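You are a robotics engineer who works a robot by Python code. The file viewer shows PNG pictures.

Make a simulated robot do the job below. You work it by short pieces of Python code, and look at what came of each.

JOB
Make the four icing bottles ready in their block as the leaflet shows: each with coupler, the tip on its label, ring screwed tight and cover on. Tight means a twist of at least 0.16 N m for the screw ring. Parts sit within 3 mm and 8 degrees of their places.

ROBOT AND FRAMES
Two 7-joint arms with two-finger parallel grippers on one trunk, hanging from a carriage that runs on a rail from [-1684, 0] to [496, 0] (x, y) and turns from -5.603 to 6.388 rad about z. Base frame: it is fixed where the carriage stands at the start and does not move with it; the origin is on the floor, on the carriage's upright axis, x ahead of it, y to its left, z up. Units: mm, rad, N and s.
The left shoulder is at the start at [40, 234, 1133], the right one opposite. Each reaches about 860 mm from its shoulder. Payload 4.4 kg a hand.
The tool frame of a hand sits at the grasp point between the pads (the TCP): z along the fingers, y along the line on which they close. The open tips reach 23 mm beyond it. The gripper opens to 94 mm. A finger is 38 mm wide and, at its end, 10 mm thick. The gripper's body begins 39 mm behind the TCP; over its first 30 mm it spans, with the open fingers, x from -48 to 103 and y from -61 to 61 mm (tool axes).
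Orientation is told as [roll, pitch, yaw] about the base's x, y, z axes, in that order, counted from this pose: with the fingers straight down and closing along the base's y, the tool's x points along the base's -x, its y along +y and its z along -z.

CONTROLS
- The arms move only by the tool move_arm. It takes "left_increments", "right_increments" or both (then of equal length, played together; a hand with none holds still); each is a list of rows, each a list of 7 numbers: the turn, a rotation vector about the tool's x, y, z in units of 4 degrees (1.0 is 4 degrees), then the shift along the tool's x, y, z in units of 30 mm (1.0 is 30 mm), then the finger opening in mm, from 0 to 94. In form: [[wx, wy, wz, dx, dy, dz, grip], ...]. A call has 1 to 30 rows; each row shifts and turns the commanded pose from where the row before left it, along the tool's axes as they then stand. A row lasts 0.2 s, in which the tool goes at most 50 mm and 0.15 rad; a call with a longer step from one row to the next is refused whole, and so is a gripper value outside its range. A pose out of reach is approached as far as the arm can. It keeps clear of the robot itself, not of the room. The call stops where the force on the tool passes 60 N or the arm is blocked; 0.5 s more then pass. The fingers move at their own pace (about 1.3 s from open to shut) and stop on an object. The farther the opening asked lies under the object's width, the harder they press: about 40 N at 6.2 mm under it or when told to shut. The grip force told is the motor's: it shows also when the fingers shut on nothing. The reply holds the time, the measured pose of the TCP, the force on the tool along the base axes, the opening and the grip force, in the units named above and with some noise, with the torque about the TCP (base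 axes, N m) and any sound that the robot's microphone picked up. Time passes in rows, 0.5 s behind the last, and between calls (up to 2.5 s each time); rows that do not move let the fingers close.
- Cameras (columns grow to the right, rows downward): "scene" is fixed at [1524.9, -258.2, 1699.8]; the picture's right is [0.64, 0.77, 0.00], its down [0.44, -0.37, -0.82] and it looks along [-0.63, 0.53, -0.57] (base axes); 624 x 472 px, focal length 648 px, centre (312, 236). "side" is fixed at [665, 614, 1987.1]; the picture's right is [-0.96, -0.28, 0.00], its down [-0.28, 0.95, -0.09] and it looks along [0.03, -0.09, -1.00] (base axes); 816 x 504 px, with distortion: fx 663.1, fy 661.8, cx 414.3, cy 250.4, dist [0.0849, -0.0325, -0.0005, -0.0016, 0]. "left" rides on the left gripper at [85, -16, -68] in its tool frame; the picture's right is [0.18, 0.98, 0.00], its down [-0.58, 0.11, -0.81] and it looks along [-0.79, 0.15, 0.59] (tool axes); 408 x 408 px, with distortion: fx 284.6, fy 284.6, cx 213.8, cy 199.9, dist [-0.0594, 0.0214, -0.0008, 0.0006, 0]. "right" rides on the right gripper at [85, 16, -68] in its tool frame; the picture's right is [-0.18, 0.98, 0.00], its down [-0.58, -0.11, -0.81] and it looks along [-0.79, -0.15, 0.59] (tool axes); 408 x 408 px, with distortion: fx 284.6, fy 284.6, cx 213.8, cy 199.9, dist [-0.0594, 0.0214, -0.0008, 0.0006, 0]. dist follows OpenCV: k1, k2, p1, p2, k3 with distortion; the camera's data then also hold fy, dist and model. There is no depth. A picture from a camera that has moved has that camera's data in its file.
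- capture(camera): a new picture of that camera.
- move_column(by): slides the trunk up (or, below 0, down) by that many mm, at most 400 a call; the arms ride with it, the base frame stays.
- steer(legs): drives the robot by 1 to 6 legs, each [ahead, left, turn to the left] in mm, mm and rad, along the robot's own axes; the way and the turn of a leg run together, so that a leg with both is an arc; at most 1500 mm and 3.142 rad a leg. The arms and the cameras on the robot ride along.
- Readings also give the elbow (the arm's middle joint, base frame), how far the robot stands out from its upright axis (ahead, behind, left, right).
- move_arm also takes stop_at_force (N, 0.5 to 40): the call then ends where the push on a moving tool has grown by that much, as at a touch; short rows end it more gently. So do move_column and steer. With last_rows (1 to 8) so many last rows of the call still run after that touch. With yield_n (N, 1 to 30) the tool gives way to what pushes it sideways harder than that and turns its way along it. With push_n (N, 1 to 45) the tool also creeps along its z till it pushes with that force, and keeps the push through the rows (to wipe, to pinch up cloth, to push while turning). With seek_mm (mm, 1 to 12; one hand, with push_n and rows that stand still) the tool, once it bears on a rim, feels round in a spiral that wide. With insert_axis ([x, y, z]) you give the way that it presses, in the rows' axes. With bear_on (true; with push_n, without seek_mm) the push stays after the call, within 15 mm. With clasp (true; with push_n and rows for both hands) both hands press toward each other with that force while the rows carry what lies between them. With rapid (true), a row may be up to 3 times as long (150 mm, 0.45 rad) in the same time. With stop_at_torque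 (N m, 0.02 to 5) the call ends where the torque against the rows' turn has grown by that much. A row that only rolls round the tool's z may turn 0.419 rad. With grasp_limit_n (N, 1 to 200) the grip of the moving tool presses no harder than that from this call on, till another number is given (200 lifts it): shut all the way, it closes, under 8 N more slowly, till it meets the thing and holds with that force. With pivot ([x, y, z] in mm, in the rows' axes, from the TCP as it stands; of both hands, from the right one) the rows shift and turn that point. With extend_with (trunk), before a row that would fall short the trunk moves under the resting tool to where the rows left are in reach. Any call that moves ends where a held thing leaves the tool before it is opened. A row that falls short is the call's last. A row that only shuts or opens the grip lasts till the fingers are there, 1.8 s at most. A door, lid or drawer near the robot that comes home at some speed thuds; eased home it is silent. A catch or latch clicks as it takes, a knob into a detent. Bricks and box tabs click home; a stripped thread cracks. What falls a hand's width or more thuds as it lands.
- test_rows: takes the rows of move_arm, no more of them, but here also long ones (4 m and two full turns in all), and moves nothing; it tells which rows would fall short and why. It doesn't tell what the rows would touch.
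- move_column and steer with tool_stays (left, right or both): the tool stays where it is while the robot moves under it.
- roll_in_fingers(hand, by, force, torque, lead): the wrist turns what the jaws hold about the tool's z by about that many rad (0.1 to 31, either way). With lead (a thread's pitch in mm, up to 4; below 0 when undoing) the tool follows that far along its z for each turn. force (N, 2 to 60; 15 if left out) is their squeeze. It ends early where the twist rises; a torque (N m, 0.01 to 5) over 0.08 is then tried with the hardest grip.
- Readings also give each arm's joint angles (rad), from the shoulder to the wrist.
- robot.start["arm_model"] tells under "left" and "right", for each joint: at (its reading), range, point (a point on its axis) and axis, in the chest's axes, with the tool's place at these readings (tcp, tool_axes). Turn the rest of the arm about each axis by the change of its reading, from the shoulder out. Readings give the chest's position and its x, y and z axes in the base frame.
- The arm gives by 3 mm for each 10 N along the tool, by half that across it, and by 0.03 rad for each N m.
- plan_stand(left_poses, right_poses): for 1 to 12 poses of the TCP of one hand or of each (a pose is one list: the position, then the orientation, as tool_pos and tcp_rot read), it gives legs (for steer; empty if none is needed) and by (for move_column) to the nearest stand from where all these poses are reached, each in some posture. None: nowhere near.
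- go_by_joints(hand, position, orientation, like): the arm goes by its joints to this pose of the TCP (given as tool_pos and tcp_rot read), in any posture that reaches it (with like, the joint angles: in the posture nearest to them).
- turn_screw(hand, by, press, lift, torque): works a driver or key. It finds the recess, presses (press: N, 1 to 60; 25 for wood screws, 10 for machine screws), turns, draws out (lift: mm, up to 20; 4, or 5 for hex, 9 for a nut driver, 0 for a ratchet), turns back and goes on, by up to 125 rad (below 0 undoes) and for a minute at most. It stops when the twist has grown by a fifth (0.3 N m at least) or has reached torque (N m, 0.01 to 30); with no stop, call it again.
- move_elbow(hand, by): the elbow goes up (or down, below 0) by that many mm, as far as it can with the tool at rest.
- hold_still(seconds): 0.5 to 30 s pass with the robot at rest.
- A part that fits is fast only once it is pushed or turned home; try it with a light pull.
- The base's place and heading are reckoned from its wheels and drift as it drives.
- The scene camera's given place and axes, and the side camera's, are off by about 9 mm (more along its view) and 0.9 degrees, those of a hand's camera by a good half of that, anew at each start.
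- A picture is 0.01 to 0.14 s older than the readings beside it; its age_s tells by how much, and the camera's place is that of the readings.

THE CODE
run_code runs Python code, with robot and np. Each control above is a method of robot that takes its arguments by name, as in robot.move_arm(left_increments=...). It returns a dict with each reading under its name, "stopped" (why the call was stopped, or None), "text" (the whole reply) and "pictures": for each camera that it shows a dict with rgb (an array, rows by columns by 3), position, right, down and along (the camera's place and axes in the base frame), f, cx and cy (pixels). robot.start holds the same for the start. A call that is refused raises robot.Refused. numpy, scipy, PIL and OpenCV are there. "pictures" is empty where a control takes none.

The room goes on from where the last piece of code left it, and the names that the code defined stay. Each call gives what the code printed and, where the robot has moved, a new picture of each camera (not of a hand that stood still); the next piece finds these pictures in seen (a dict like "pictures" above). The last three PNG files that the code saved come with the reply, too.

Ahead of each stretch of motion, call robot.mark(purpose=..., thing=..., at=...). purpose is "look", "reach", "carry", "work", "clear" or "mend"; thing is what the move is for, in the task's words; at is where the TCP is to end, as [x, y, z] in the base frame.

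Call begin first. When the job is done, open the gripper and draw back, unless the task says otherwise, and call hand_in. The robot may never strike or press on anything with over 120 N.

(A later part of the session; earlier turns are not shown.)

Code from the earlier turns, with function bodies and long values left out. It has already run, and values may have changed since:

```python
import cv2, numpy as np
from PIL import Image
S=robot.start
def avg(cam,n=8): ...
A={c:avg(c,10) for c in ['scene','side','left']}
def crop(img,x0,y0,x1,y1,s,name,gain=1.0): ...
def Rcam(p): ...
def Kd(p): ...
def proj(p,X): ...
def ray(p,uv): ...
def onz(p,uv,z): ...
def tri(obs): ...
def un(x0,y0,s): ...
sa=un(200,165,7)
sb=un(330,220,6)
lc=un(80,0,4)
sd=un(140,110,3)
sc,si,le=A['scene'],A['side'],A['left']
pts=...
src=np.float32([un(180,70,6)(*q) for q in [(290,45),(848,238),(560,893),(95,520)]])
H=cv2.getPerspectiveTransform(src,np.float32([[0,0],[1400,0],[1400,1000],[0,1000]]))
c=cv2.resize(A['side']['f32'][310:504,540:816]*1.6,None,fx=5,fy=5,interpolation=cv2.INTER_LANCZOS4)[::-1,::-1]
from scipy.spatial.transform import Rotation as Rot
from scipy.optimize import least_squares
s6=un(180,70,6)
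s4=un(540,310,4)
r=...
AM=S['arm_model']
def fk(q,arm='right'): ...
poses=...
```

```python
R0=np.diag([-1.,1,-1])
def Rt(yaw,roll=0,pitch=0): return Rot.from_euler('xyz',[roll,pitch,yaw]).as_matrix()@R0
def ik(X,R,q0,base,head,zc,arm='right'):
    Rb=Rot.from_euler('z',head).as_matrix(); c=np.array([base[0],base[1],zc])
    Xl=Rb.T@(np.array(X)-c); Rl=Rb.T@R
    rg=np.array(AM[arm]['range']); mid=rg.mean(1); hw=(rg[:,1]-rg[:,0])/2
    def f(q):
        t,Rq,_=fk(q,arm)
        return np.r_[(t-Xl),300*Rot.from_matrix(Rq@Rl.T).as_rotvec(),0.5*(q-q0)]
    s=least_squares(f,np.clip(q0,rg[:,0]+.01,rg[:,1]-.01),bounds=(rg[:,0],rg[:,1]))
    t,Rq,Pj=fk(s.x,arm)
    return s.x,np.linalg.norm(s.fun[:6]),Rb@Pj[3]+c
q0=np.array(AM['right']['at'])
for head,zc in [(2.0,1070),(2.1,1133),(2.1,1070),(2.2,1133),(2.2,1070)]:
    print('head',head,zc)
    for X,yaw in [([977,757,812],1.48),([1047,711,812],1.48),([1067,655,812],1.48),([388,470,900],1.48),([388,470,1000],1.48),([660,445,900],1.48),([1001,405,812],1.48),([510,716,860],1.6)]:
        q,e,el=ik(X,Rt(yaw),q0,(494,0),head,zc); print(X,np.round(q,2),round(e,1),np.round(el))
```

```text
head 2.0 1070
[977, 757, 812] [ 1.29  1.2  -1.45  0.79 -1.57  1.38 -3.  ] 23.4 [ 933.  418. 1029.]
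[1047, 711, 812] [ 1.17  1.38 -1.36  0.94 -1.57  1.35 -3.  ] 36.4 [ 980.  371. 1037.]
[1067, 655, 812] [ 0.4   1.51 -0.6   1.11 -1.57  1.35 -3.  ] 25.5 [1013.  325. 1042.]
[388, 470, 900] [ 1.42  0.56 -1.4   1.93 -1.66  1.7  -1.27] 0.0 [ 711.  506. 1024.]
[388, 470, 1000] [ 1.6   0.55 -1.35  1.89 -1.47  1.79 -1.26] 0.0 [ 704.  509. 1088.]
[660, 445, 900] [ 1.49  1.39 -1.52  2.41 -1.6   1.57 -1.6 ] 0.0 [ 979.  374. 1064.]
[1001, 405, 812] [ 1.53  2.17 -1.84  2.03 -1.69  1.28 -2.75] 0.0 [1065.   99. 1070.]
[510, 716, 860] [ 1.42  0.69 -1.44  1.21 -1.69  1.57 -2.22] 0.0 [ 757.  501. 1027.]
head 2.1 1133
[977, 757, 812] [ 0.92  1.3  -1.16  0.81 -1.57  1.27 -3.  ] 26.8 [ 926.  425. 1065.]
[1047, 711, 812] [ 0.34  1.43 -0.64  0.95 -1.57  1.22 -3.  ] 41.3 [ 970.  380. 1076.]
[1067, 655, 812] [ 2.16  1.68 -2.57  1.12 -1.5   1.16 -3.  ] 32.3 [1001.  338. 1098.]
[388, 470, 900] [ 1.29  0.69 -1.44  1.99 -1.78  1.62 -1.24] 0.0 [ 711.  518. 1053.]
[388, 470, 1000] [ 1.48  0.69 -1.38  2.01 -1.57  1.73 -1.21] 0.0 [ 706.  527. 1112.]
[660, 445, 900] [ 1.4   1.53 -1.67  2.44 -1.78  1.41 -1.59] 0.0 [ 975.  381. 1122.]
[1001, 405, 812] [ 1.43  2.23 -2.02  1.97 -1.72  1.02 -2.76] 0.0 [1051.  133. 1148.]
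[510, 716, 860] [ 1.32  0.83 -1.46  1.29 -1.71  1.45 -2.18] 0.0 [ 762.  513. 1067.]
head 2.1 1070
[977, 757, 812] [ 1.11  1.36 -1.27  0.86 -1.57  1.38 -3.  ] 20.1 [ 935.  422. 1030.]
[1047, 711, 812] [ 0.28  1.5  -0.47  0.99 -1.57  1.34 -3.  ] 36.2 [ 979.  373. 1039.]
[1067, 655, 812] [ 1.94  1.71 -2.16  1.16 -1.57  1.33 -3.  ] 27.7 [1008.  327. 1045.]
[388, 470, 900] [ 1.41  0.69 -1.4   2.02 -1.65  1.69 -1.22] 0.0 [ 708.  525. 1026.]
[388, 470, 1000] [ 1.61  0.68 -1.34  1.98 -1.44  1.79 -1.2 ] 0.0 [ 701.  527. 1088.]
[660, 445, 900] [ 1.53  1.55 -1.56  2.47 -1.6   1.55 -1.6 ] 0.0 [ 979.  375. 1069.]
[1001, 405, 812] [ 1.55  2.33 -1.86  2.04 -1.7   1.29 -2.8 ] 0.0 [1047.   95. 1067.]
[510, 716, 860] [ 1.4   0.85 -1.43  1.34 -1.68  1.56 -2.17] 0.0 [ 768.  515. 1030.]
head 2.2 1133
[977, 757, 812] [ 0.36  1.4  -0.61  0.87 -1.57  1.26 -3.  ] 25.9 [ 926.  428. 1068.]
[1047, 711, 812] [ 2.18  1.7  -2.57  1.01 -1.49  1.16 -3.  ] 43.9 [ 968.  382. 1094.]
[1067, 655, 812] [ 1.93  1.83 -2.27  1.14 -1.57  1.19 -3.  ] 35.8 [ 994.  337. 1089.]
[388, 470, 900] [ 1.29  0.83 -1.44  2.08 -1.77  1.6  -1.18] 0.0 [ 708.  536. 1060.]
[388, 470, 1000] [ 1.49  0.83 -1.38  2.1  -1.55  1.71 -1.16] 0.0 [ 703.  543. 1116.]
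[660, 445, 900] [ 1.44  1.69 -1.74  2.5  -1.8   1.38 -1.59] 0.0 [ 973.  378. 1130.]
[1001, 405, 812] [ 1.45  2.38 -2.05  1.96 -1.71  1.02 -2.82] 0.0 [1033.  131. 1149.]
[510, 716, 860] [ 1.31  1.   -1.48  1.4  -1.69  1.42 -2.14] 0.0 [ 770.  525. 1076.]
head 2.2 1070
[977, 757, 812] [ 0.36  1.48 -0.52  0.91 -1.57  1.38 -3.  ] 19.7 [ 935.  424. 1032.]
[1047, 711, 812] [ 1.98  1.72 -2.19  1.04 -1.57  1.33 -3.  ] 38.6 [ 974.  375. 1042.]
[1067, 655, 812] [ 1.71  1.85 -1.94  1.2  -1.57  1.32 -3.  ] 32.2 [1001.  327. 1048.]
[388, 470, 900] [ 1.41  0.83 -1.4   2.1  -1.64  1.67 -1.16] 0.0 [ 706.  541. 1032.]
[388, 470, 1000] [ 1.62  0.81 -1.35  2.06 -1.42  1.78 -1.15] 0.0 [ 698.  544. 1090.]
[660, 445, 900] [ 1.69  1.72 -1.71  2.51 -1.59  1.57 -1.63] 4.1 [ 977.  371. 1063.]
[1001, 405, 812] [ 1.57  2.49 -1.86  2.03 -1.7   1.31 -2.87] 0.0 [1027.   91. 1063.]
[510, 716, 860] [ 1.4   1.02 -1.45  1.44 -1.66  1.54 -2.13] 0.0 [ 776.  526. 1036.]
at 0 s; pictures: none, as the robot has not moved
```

```python
print('wall',onz(si,[[5,262],[160,305]],0),onz(si,[[5,266],[160,309]],80))
robot.mark(purpose='reach',thing='orange icing bottle',at=[590,583,1157])
r=robot.steer(legs=[[494,0,0],[0,0,1.3]])
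print(r['text'])
```

```text
wall [[1854.71631499  806.19090649    0.        ]
 [1390.95985058  801.6307105     0.        ]] [[1802.98659738  809.06982281   80.        ]
 [1358.08141602  804.76754656   80.        ]]
clock: 5.9
left_tool_pos: [104.5, 513.7, 1100.1]
left_tcp_rot: [0.0, -0.003, 1.285]
left_force: [0.3, 0.1, 0.0]
left_torque: [-0.01, 0.0, 0.01]
left_grip_width: 94.1
left_finger_force: 0.0
left_joint angles: [0.002, 1.822, 0.159, 1.892, 1.861, -1.639, 0.353]
left_elbow: [-66.3, 235.0, 1231.8]
right_tool_pos: [594.2, 581.3, 1156.7]
right_tcp_rot: [0.001, 0.0, 1.285]
right_force: [-0.3, -0.1, 0.1]
right_torque: [0.01, -0.01, 0.01]
right_grip_width: 94.1
right_finger_force: 0.1
right_joint angles: [1.778, -0.042, -1.326, 0.963, -1.531, 1.883, -2.105]
right_elbow: [782.4, 333.8, 1221.3]
trunk travel left (down, up): [-350.0, 420.0]
robot x, y, heading: [488.4, 1.1, 1.28]
stands out: [641.0, 94.0, 670.0, 294.0]
chest position: [486.5, -0.8, 1133.0]
chest axes: [[0.283, 0.9591, -0.0002], [-0.9591, 0.283, 0.0003], [0.0003, 0.0001, 1.0]]
at 6 s; pictures: scene, right, left, side
```

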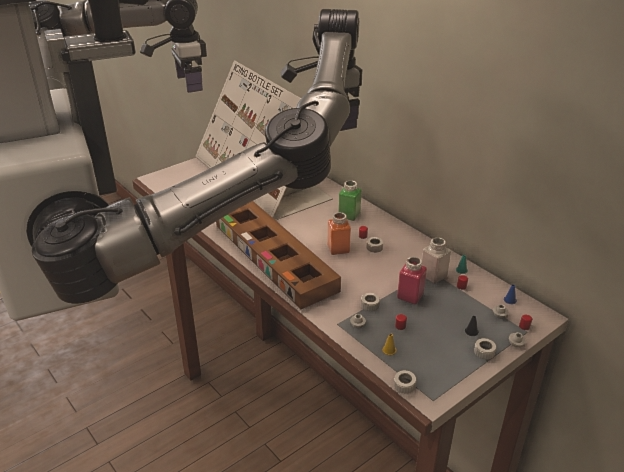

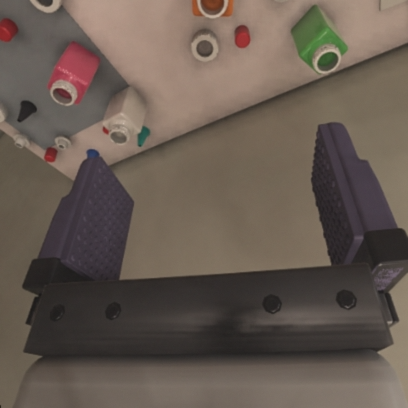

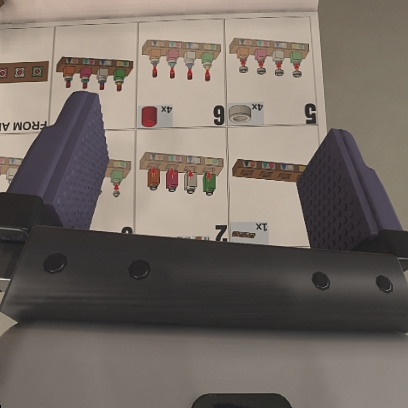

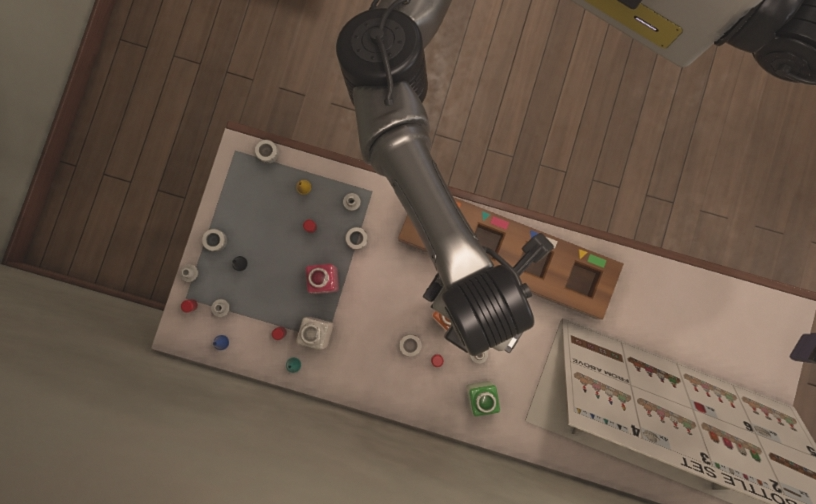

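```python
B={c:avg(c,8) for c in ['scene','side','left','right']}
Br=r
c=cv2.resize(B['left']['f32'][0:250,0:340]*1.4,None,fx=4.5,fy=4.5,interpolation=cv2.INTER_LANCZOS4)[::-1,::-1]
Image.fromarray(np.clip(c,0,255).astype(np.uint8)).save('a.png')
crop(B['right']['f32'],0,0,408,200,4,'b.png',1.3)
crop(B['side']['f32'],0,220,420,504,3,'c.png',1.8)
print({k:v for k,v in B['right'].items() if k not in('rgb','f32')})
```

```text
{'position': array([ 554.4,  503.8, 1224.1]), 'right': array([-0.8903,  0.4554, -0.0009]), 'down': array([0.2687, 0.5272, 0.8061]), 'along': array([ 0.3676,  0.7175, -0.5918]), 'f': 284.6, 'cx': 213.8, 'cy': 199.9, 'fy': 284.6, 'dist': array([-0.0594,  0.0214, -0.0008,  0.0006,  0.    ]), 'model': 'radial', 'age_s': 0.033}
at 6 s; pictures: a.png, b.png, c.png
```

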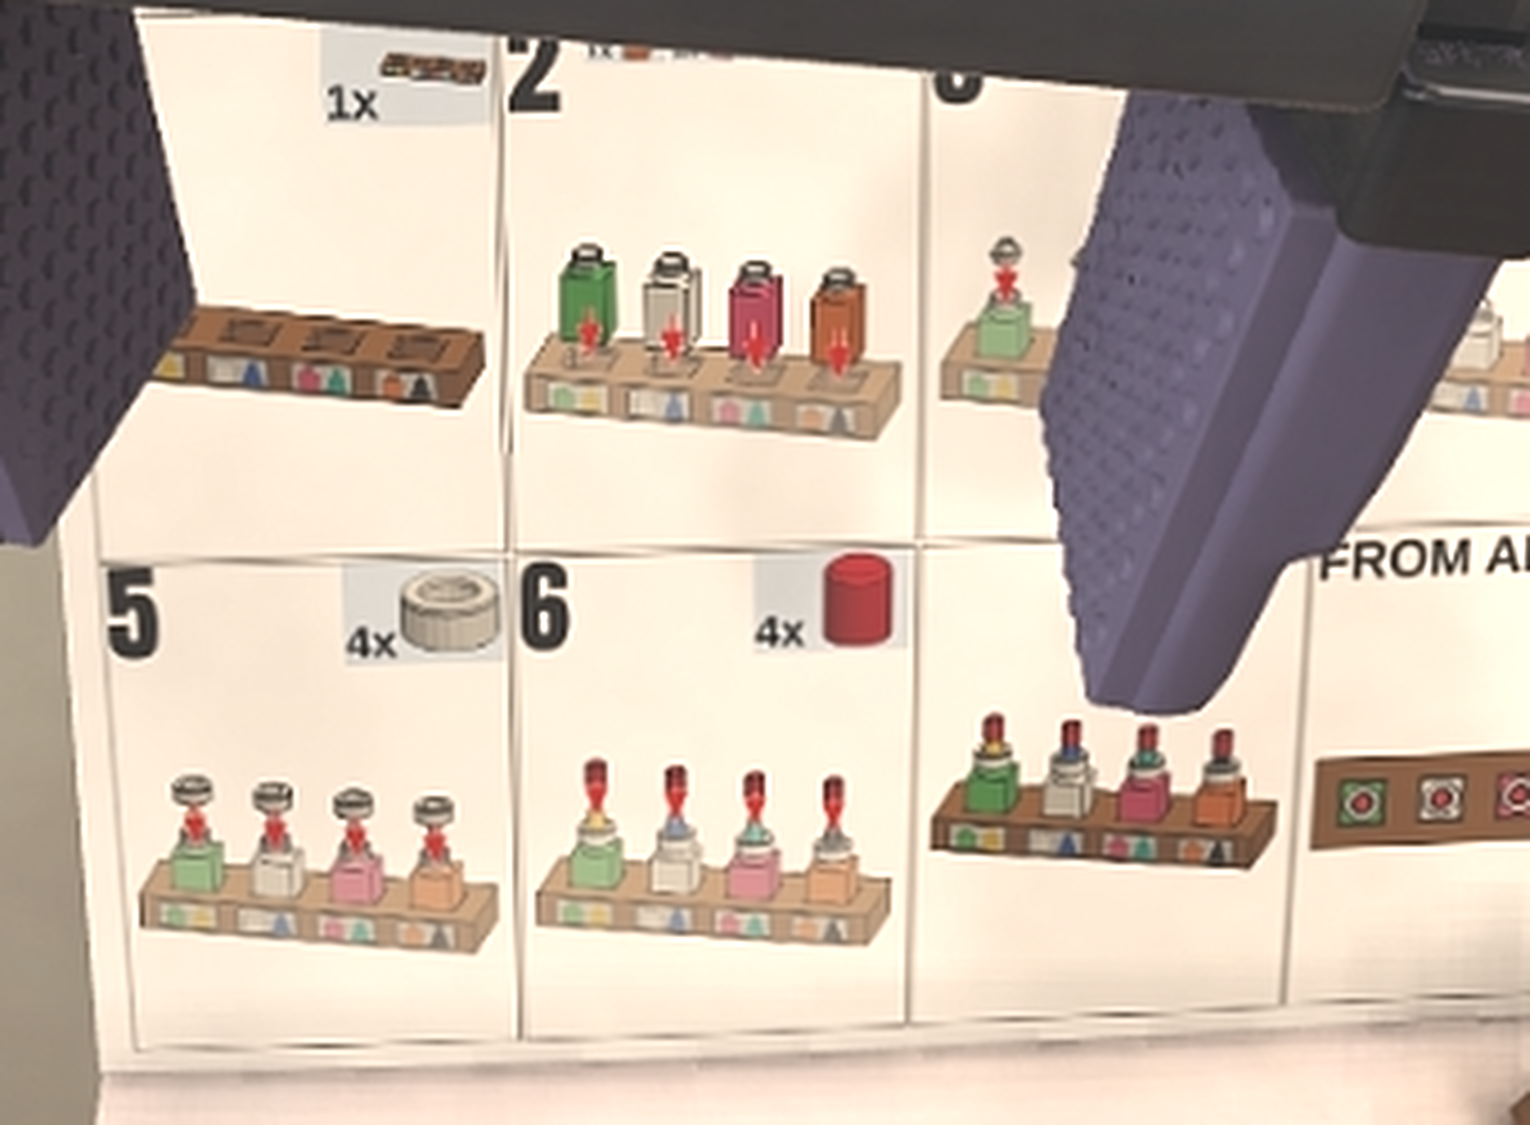

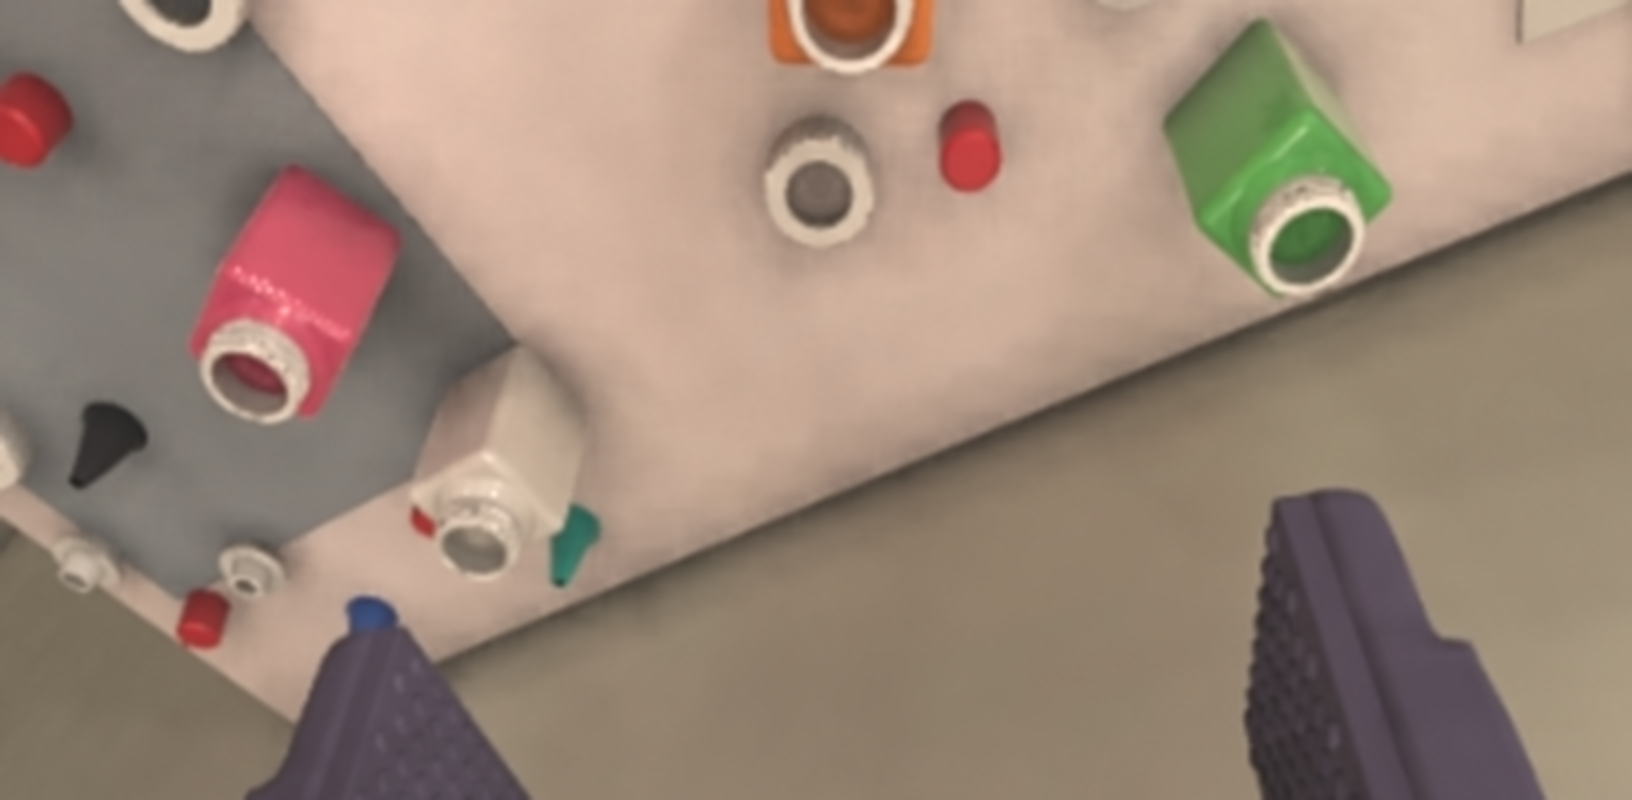

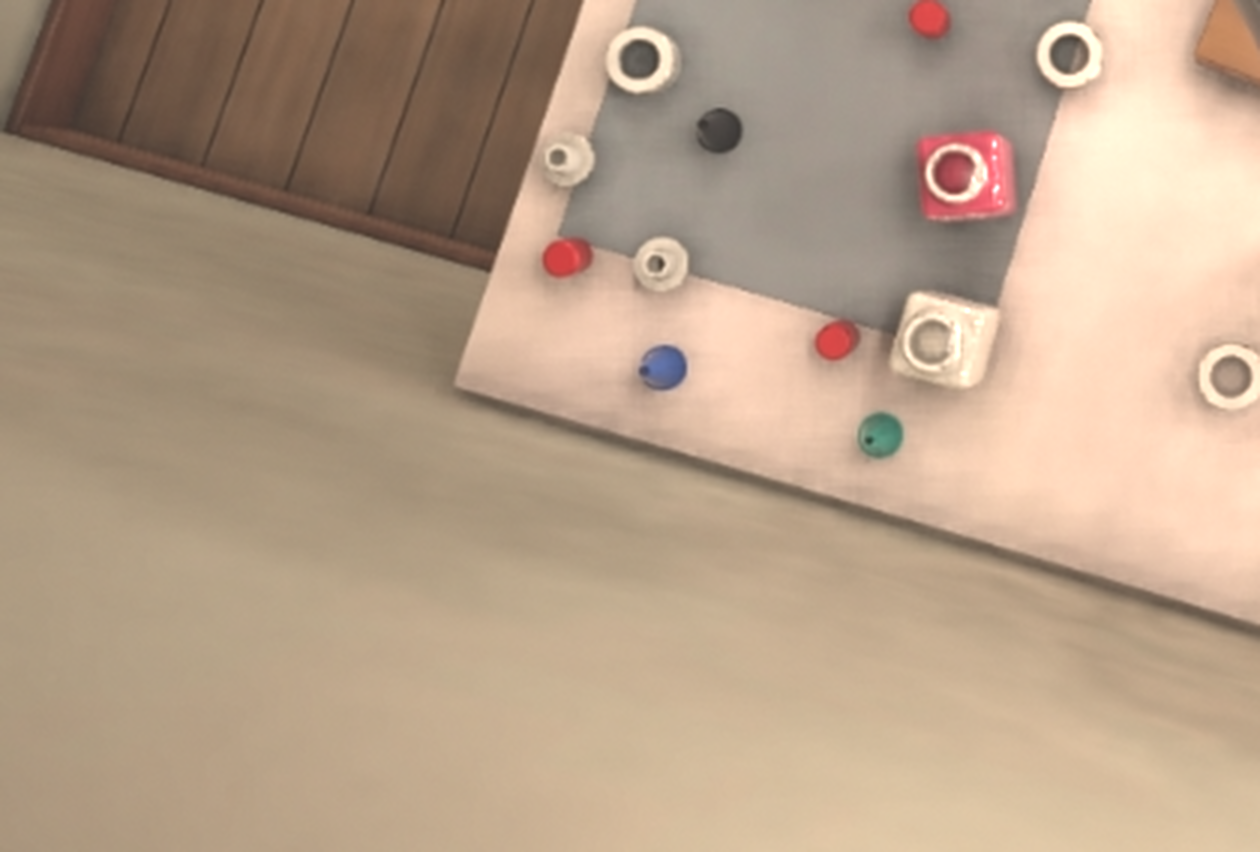

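```python
r=robot.steer(legs=[[0,0,0.81]],tool_stays='right')
print(r['text'])
```

```text
clock: 12.9
left_tool_pos: [-150.7, 80.4, 1099.0]
left_tcp_rot: [0.002, 0.0, 2.088]
left_force: [0.7, 0.2, -0.7]
left_torque: [-0.01, 0.05, -0.01]
left_grip_width: 94.1
left_finger_force: 0.0
left_joint angles: [0.0, 1.826, 0.162, 1.89, 1.864, -1.641, 0.351]
left_elbow: [-64.9, -235.8, 1233.4]
right_tool_pos: [596.0, 579.5, 1156.3]
right_tcp_rot: [0.001, 0.002, 1.285]
right_force: [-0.1, -0.7, 0.5]
right_torque: [-0.02, -0.01, -0.01]
right_grip_width: 94.1
right_finger_force: 0.1
right_joint angles: [1.752, 1.141, -1.255, 1.841, -1.351, 2.011, -1.574]
right_elbow: [868.7, 467.8, 1173.1]
trunk travel left (down, up): [-348.0, 422.0]
robot x, y, heading: [486.2, 1.7, 2.091]
stands out: [508.0, 94.0, 669.0, 638.0]
chest position: [486.4, 0.8, 1132.1]
chest axes: [[-0.4958, 0.8685, 0.0], [-0.8685, -0.4958, -0.0001], [-0.0001, -0.0001, 1.0]]
at 13 s; pictures: scene, left, side
```

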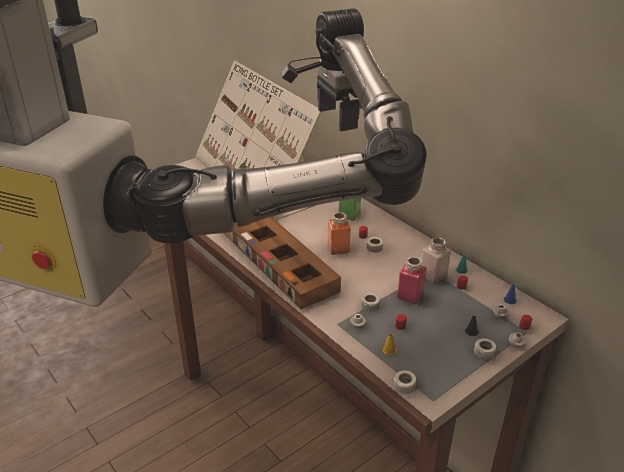

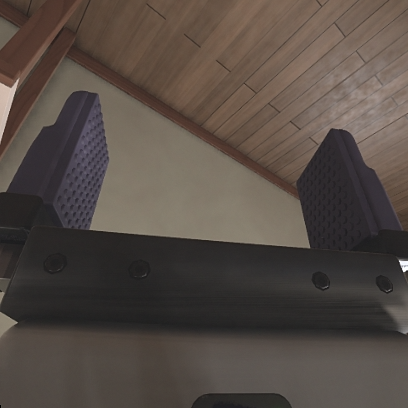

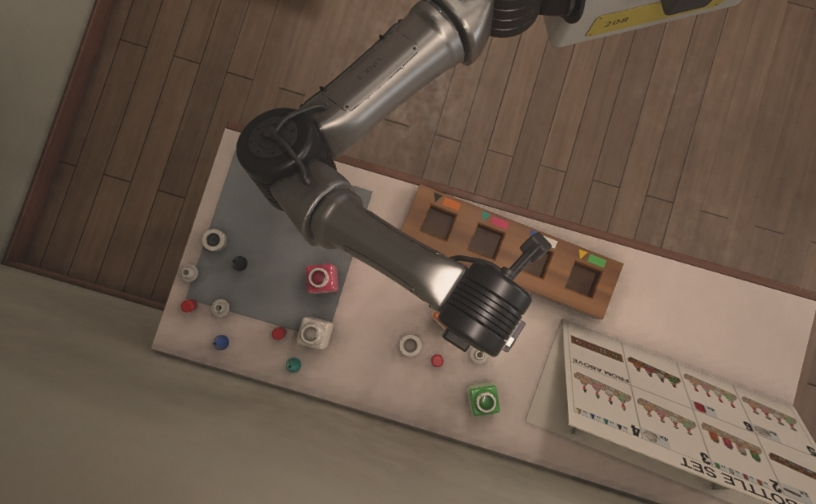

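```python
from scipy.ndimage import map_coordinates
from PIL import ImageDraw
C={c:avg(c,8) for c in ['scene','side','right']}; Cr=r
def samp(p,uv):
    im=p['f32'] if 'f32' in p else p['rgb'].astype(np.float32)
    return np.stack([map_coordinates(im[...,k],[uv[:,1],uv[:,0]],order=3,mode='constant') for k in range(3)],-1)
def ortho(p,c,z,half,res):
    n=int(2*half/res); g=(np.arange(n)-(n-1)/2)*res
    XX,YY=np.meshgrid(c[0]+g,c[1]-g)
    uv=proj(p,np.c_[XX.ravel(),YY.ravel(),np.full(n*n,z)])
    return samp(p,uv).reshape(n,n,3)
def save(im,name,gain=1.): Image.fromarray(np.clip(im*gain,0,255).astype(np.uint8)).save(name)
def grid(im,step):
    im=im.copy(); n=im.shape[0]
    for k in range(-20,21):
        i=int(n/2+k*step)
        if 0<=i<n: im[i,::4]=(0,255,255); im[::4,i]=(0,255,255)
    return im
P0={k:tri(o)[0] for k,o in pts.items()}
ims=[grid(ortho(si,onz(si,proj(si,P0[k]),885)[0],862,45,0.125),80) for k in ['orange','pink','white','green']]
save(np.vstack([np.hstack(ims[:2]),np.hstack(ims[2:])]),'a.png',1.3)
im=ortho(C['side'],[535,460],831,210,0.25)[440:1240]
save(im,'b.png',1.4)
```

```text
at 13 s; pictures: a.png, b.png
```

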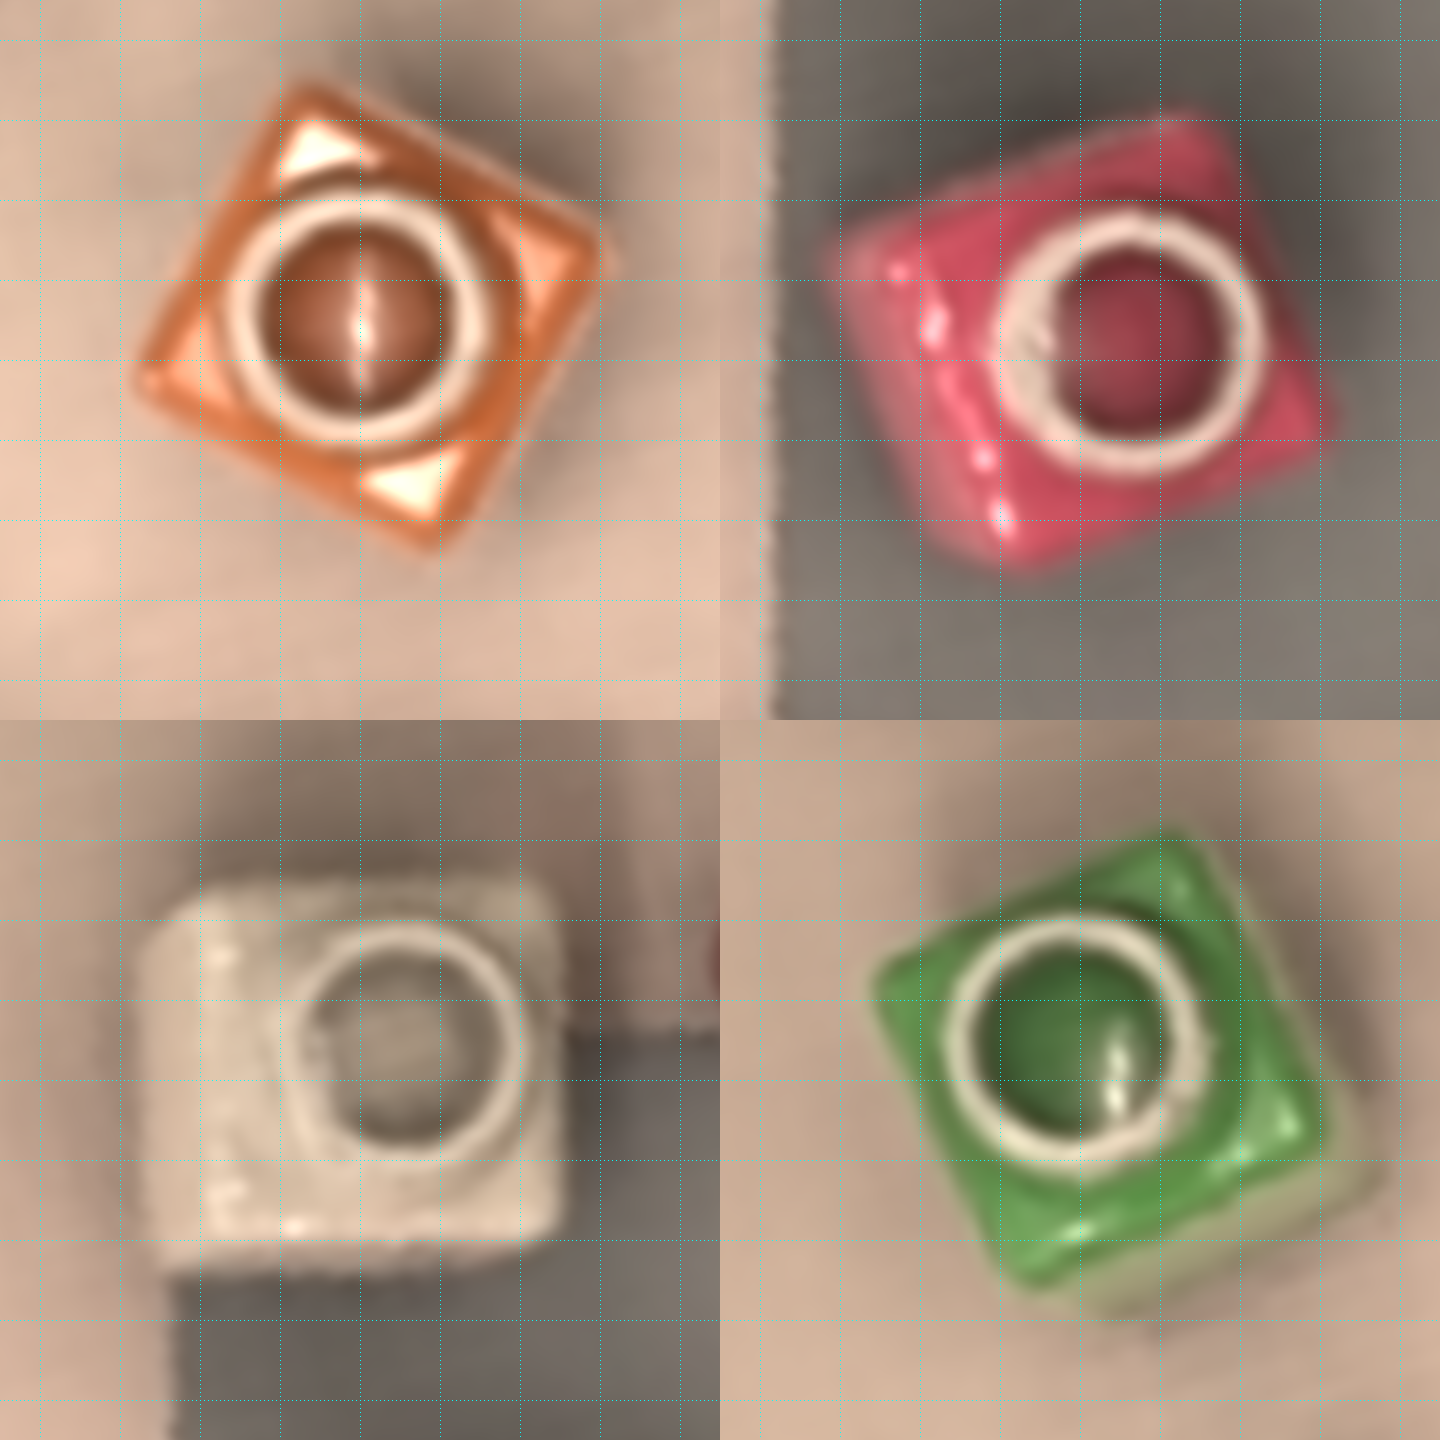

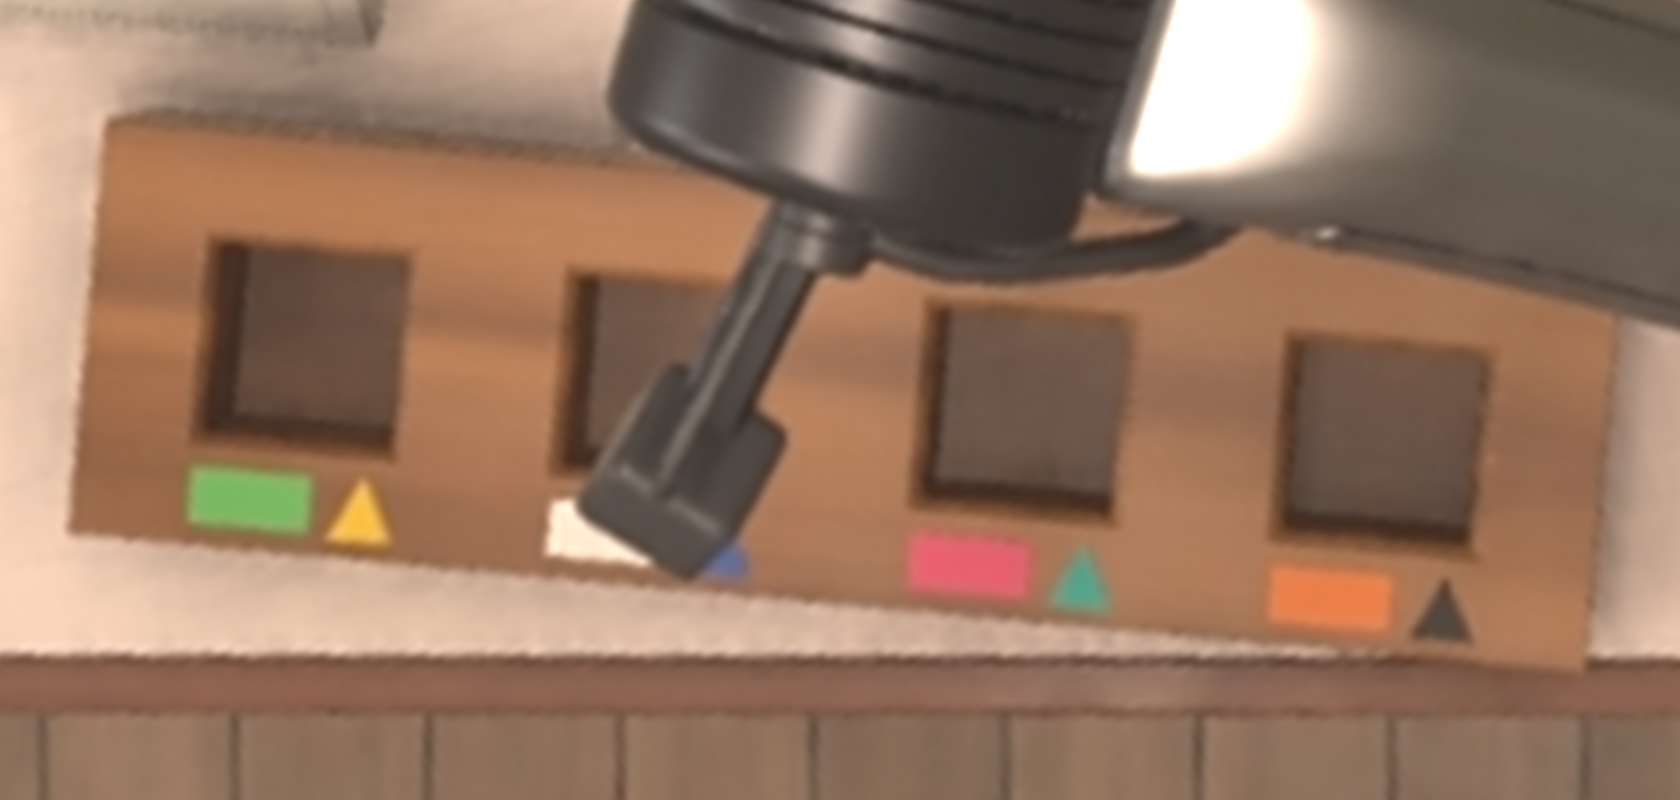

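```python
from scipy.spatial.transform import Slerp
from scipy.interpolate import PchipInterpolator
LAST=r
TC=np.array([85.,16,-68]); 
def pose_of(r):
    return np.array(r['right_tool_pos'],float), Rt(r['right_tcp_rot'][2],r['right_tcp_rot'][0],r['right_tcp_rot'][1])
CMD=list(pose_of(r)); GRIP=94.
def rows_from(poses,grips,start=None):
    p,R=start if start is not None else CMD; rows=[]
    for (p2,R2),g in zip(poses,grips):
        w=Rot.from_matrix(R.T@R2).as_rotvec()/np.radians(4); d=R.T@(p2-p)/30
        rows.append([float(x) for x in (*w,*d,g)]); p,R=p2,R2
    return rows
def path(wps,R1,step=38,rstep=0.125,blend=35,rfrac=(0,1),ease=True):
    # polyline from CMD through wps, corners rounded; turn spread over rfrac of the way
    Pn=[CMD[0]]+[np.array(w,float) for w in wps]; dense=[Pn[0]]
    for i in range(1,len(Pn)-1):
        a,b,c=Pn[i-1],Pn[i],Pn[i+1]; la,lb=np.linalg.norm(b-a),np.linalg.norm(c-b)
        ba=min(blend,la*.5); bb=min(blend,lb*.5)
        s=b+(a-b)/max(la,1e-6)*ba; e=b+(c-b)/max(lb,1e-6)*bb
        for t in np.linspace(0,1,12): dense.append((1-t)**2*s+2*t*(1-t)*b+t*t*e)
    dense.append(Pn[-1]); dense=np.array(dense)
    s=np.r_[0,np.cumsum(np.linalg.norm(np.diff(dense,axis=0),axis=1))]; L=s[-1]
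    rv=Rot.from_matrix(CMD[1].T@R1).as_rotvec(); ang=np.linalg.norm(rv)
    for n in range(1,31):
        u=np.arange(n+1)/n
        if ease: u=0.55*u+0.45*(0.5-0.5*np.cos(np.pi*u))
        f=np.clip((u-rfrac[0])/(rfrac[1]-rfrac[0]),0,1)
        if np.diff(u).max()*L<=step*1.2 and np.diff(f).max()*ang<=rstep*1.15: break
    out=[(np.array([np.interp(x*L,s,dense[:,k]) for k in range(3)]),CMD[1]@Rot.from_rotvec(rv*y).as_matrix()) for x,y in zip(u[1:],f[1:])]
    return out
def rep(r):
    print('t',r['clock'],'pos',r['right_tool_pos'],'rot',r['right_tcp_rot'],'F',r['right_force'],'T',r['right_torque'],'w',r['right_grip_width'],'ff',r['right_finger_force'],'stopped',r['stopped'])
    print('   q',r['right_joint angles'],'elbow',r['right_elbow'],'chest z',r['chest position'][2],'cmd-meas',np.round(CMD[0]-pose_of(r)[0],1),np.round(Rot.from_matrix(CMD[1]@pose_of(r)[1].T).as_rotvec(),3))
    known=('clock','left_','right_','trunk travel','robot x','stands out','chest ')
    ex=[l for l in r['text'].split('\n') if not l.startswith(known)]
    if ex: print('   >>',ex)
def run(poses,grips,**kw):
    global LAST,GRIP
    r=robot.move_arm(right_increments=rows_from(poses,grips),**kw); LAST=r; GRIP=grips[-1]
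    CMD[0],CMD[1]=poses[-1]
    rep(r)
    if r['stopped'] or 'push_n' in kw or 'yield_n' in kw: CMD[0],CMD[1]=pose_of(r)
    return r
def go(wps,R1=None,grip=None,gfrom=0.0,step=38,rfrac=(0,1),blend=35,ease=True,test=False,**kw):
    R1=CMD[1] if R1 is None else R1
    ps=path(wps,R1,step=step,rfrac=rfrac,blend=blend,ease=ease)
    g=[GRIP if (grip is None or (i+1)/len(ps)<=gfrom) else grip for i in range(len(ps))]
    if test: return robot.test_rows(right_increments=rows_from(ps,g))['text']
    return run(ps,g,**kw)
VIEWS={}
def view(name,n=5):
    p=avg('right',n); p['tp'],p['tR']=pose_of(LAST); p['cmd']=(CMD[0].copy(),CMD[1].copy()); VIEWS[name]=p; return p
C['right']['tp'],C['right']['tR']=pose_of(r); VIEWS['v0']=C['right']
robot.mark(purpose='reach',thing='orange icing bottle',at=[605,594,864])
r=go([[596,578,1010]],Rt(1.082),grip=80)
p=view('v1'); crop(p['f32'],0,0,408,280,3.5,'a.png',1.2)
print(p['position'],p['tp']+p['tR']@TC, r['pictures'].keys())
```

```text
t 14.3 pos [595.7, 580.8, 1009.6] rot [0.003, 0.0, 1.081] F [0.2, 0.9, -0.1] T [0.02, -0.02, -0.01] w 80.1 ff 0.2 stopped None
   q [1.548, 1.243, -1.429, 1.983, -1.531, 1.681, -1.391] elbow [894.3, 452.5, 1133.7] chest z 1132.9 cmd-meas [ 0.3 -2.8  0.4] [-0.001 -0.003  0.001]
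   >> ["right joints allow a turn about the tool's z of: [4.363, -1.571]"]
[ 543.2  512.8 1077.5] [ 541.77329509  513.22469498 1077.64769393] dict_keys([])
at 14 s; pictures: scene, right, side, a.png
```

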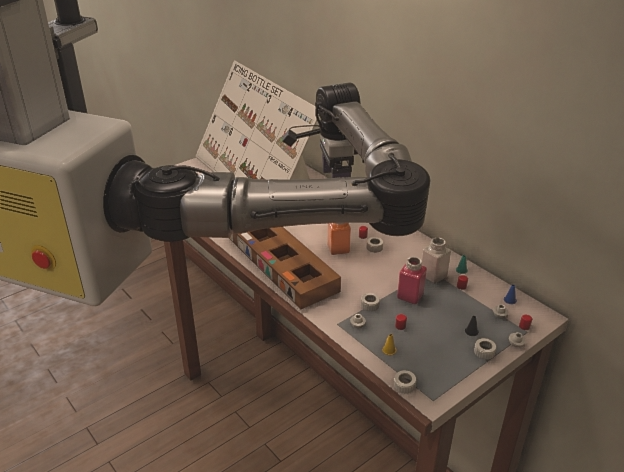

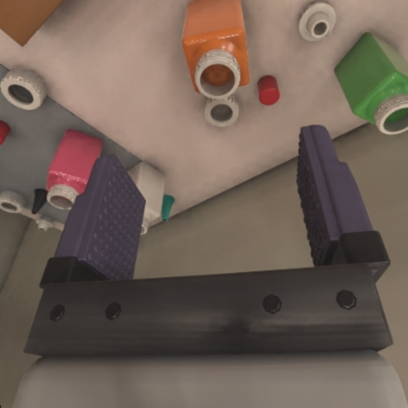

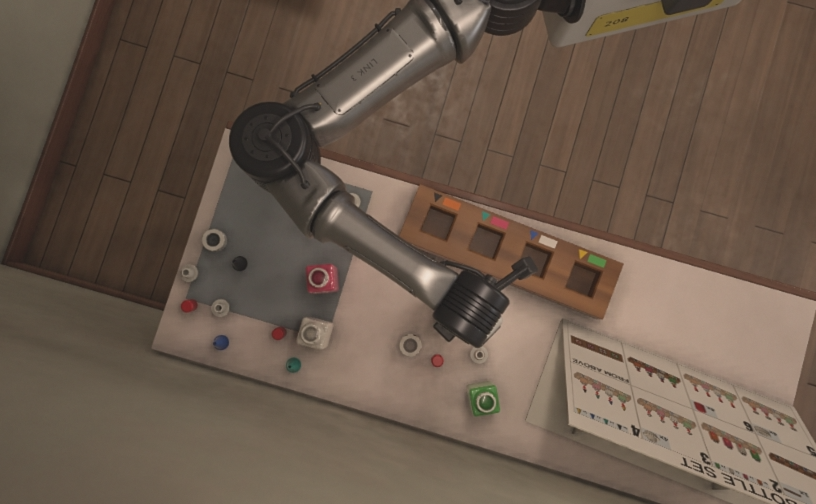

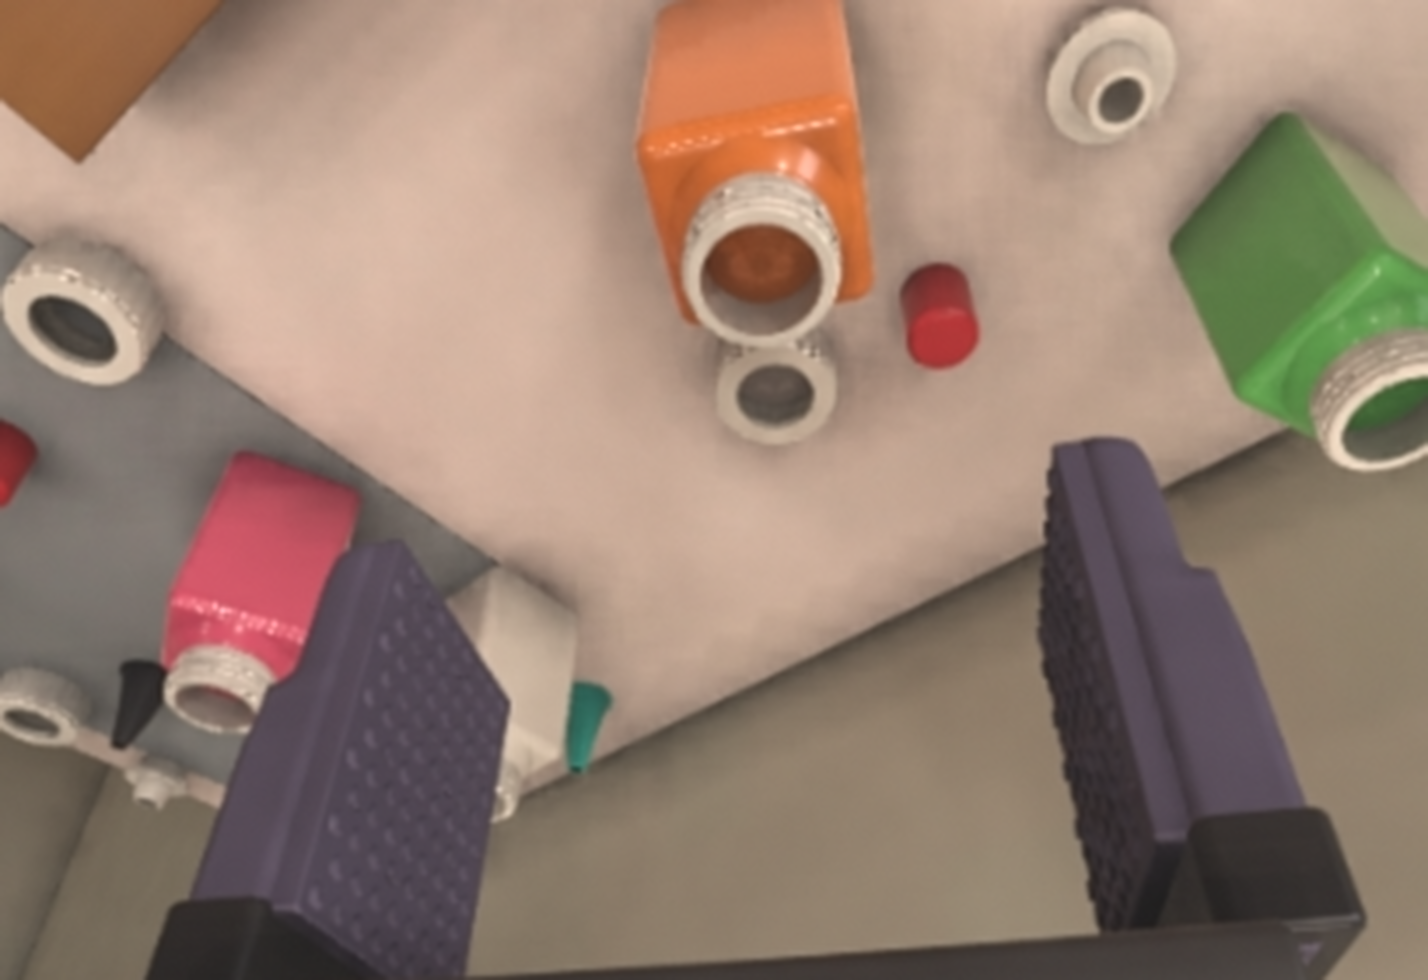

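```python
from scipy.ndimage import gaussian_filter, gaussian_filter1d
def gray(p):
    if 'g' not in p: p['g']=(p['f32'] if 'f32' in p else p['rgb'].astype(np.float32))@np.array([.3,.45,.25],np.float32)
    return p['g']
def sg(p,uv,img=None): return map_coordinates(gray(p) if img is None else img,[uv[:,1],uv[:,0]],order=3,mode='nearest')
def circ(p,X,r,pol=1,search=6,band=1.8,img=None,arc=None):
    # horizontal circle near X; pol=+1: brighter outside. returns centre (3d at X's z), radius, image point, rms, edge pts
    z=X[2]; c=np.array(X[:2],float); H,W=p['rgb'].shape[:2]
    pxmm=np.linalg.norm(X-p['position'])/p['f']
    th=np.linspace(0,2*np.pi,72,endpoint=False) if arc is None else np.linspace(arc[0],arc[1],60)
    U=np.c_[np.cos(th),np.sin(th)]
    def S_(xy): 
        uv=proj(p,np.c_[xy.reshape(-1,2),np.full(xy.size//2,z)]); ok=(uv[:,0]>1)&(uv[:,0]<W-2)&(uv[:,1]>1)&(uv[:,1]<H-2)
        return sg(p,uv,img).reshape(xy.shape[:-1]),ok.reshape(xy.shape[:-1])
    if search>0:
        g=np.arange(-search,search+.1,.5); D=np.stack(np.meshgrid(g,g),-1).reshape(-1,2); e=max(.8,.7*pxmm)
        a,o1=S_(c+D[:,None]+U[None,::2]*(r+e)); b,o2=S_(c+D[:,None]+U[None,::2]*(r-e))
        sc_=np.clip(pol*(a-b)*(o1&o2),-30,30).mean(1); c=c+D[np.argmax(sc_)]
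    for it in range(3):
        bd=max(band,1.1*pxmm); t=np.linspace(-bd,bd,41)
        v,ok=S_(c+U[:,None]*(r+t)[None,:,None])
        gr=pol*gaussian_filter1d(v,max(1,.45*pxmm/(t[1]-t[0])),axis=1,order=1,mode='nearest'); k=gr.argmax(1); st=gr.max(1)
        good=ok.all(1)&(k>1)&(k<39)&(st>0.25*np.percentile(st,75))
        if good.sum()<12: return None
        E=(c+U*(r+t[k])[:,None])[good]
        s=least_squares(lambda x:np.linalg.norm(E-x[:2],axis=1)-x[2],[*c,r],loss='cauchy',f_scale=max(.15,.15*pxmm)); c=s.x[:2]; r=s.x[2]
    X3=np.r_[c,z]
    return dict(X=X3,r=r,uv=proj(p,X3)[0],res=np.median(np.abs(s.fun)),n=int(good.sum()),E=proj(p,np.c_[E,np.full(len(E),z)]))
def show(p,sets,box=None,s=3.5,name='a.png',gain=1.2,ret=False):
    im=p['f32'] if 'f32' in p else p['rgb']; x0,y0,x1,y1=[int(v) for v in (box or (0,0,im.shape[1],im.shape[0]))]
    x0=max(x0,0);y0=max(y0,0)
    c=cv2.resize(im[y0:y1,x0:x1].astype(np.float32)*gain,None,fx=s,fy=s,interpolation=cv2.INTER_CUBIC); c=np.ascontiguousarray(np.clip(c,0,255).astype(np.uint8))
    cols=[(0,255,255),(255,255,0),(0,255,0),(255,0,255),(0,80,255)]
    for i,uv in enumerate(sets):
        for u,v in np.atleast_2d(uv):
            if abs(u)<3000 and abs(v)<3000: cv2.circle(c,(int(((u-x0+.5)*s-.5)*16),int(((v-y0+.5)*s-.5)*16)),20,cols[i%5],-1,cv2.LINE_AA,4)
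    if ret: return c
    Image.fromarray(c).save(name)
KIND=lambda k: 'neck' if k in('orange','green','pink','white') else 'tip' if k in('yellow','black','blue','teal') else k.rstrip('0123456789')
RAD={'neck':12.7,'ring':12.,'cpl':4.7}
OBS={}  # (view,feature)->uv
FIX={'scene':A['scene'],'side':A['side'],'left0':A['left']}
for k,o in pts.items():
    for p,uv in o:
        vn='scene' if p is sc else 'side' if p is si else 'left0'
        OBS[vn,k]=np.array(uv,float)
        if KIND(k) in RAD:
            X=onz(p,uv,P0[k][2])[0]; f=circ(p,X,RAD[KIND(k)],search=1)
            if f: print(vn,k,np.round(f['uv']-uv,2),round(f['r'],1),round(f['res'],2),f['n']); 
            if f and np.linalg.norm(f['uv']-uv)<1: OBS[vn,k]=f['uv']
u4=un(0,0,4); u35=un(0,0,3.5)
man={'v1':{'orange':u35(762,282),'ring1':u35(776,394),'cov1':u35(943,337),'cpl1':u35(1121,101),'ring2':u35(70,329),'pink':u35(214,705),'blkBR':u35(80,162),'ring4':u35(33,718),'teal':u35(578,769),'black':u35(119,744)}}
for k,uv in man['v1'].items():
    p=VIEWS['v1']; OBS['v1',k]=uv
    if KIND(k) in RAD:
        f=circ(p,onz(p,uv,P0[k][2])[0],RAD[KIND(k)],search=1); print('v1',k,np.round(f['uv']-uv,2),round(f['r'],1),round(f['res'],2),f['n']); OBS['v1',k]=f['uv']
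crop(VIEWS['v0']['f32'],0,0,408,200,4,'a.png',1.3)
```

```text
scene orange [-0.2   0.11] 11.6 0.14 72
side orange [ 0.11 -0.08] 12.1 0.08 72
left0 orange [0.05 0.8 ] 12.4 0.12 72
scene green [-0.21  0.11] 11.5 0.3 71
side green [0.   0.25] 12.2 0.1 72
scene pink [0.14 0.25] 11.9 0.22 72
side pink [-0.31 -0.36] 12.1 0.11 71
scene white [0.1  0.12] 11.8 0.23 64
side white [ 0.44 -0.04] 12.3 0.1 72
scene ring1 [0.06 0.  ] 11.7 0.17 72
side ring1 [-0.12 -0.24] 12.2 0.1 72
left0 ring1 [0.2  0.87] 12.2 0.1 72
scene ring2 [0.13 0.47] 11.8 0.17 72
side ring2 [ 0.03 -0.05] 12.1 0.09 72
left0 ring2 [-0.1   0.47] 12.2 0.15 72
scene ring3 [0.14 0.43] 12.3 0.2 72
side ring3 [-0.06 -0.6 ] 12.1 0.1 72
scene ring4 [0.38 0.3 ] 11.9 0.2 72
side ring4 [-0.05 -0.04] 12.0 0.1 72
side cpl1 [ 0.12 -0.18] 4.9 0.09 72
left0 cpl1 [0.02 0.54] 5.3 0.08 72
scene cpl2 [0.14 0.18] 4.4 0.11 72
side cpl2 [ 0.07 -0.5 ] 4.8 0.11 72
left0 cpl2 [-0.72  0.28] 4.0 0.31 72
scene cpl3 [0.06 0.23] 4.4 0.23 72
side cpl3 [-0.27 -0.16] 5.0 0.1 72
scene cpl4 [-0.16  0.12] 4.6 0.22 72
side cpl4 [-0.8  -0.02] 4.8 0.1 72
v1 orange [-0.33 -0.03] 12.7 0.01 72
v1 ring1 [-0.28  0.7 ] 12.4 0.11 72
v1 cpl1 [-0.19 -0.16] 5.5 0.01 72
v1 ring2 [0.69 0.82] 12.2 0.09 72
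v1 pink [-0.07  0.31] 12.2 0.15 62
v1 ring4 [0.02 1.1 ] 11.2 0.32 60
at 14 s; pictures: a.png
```

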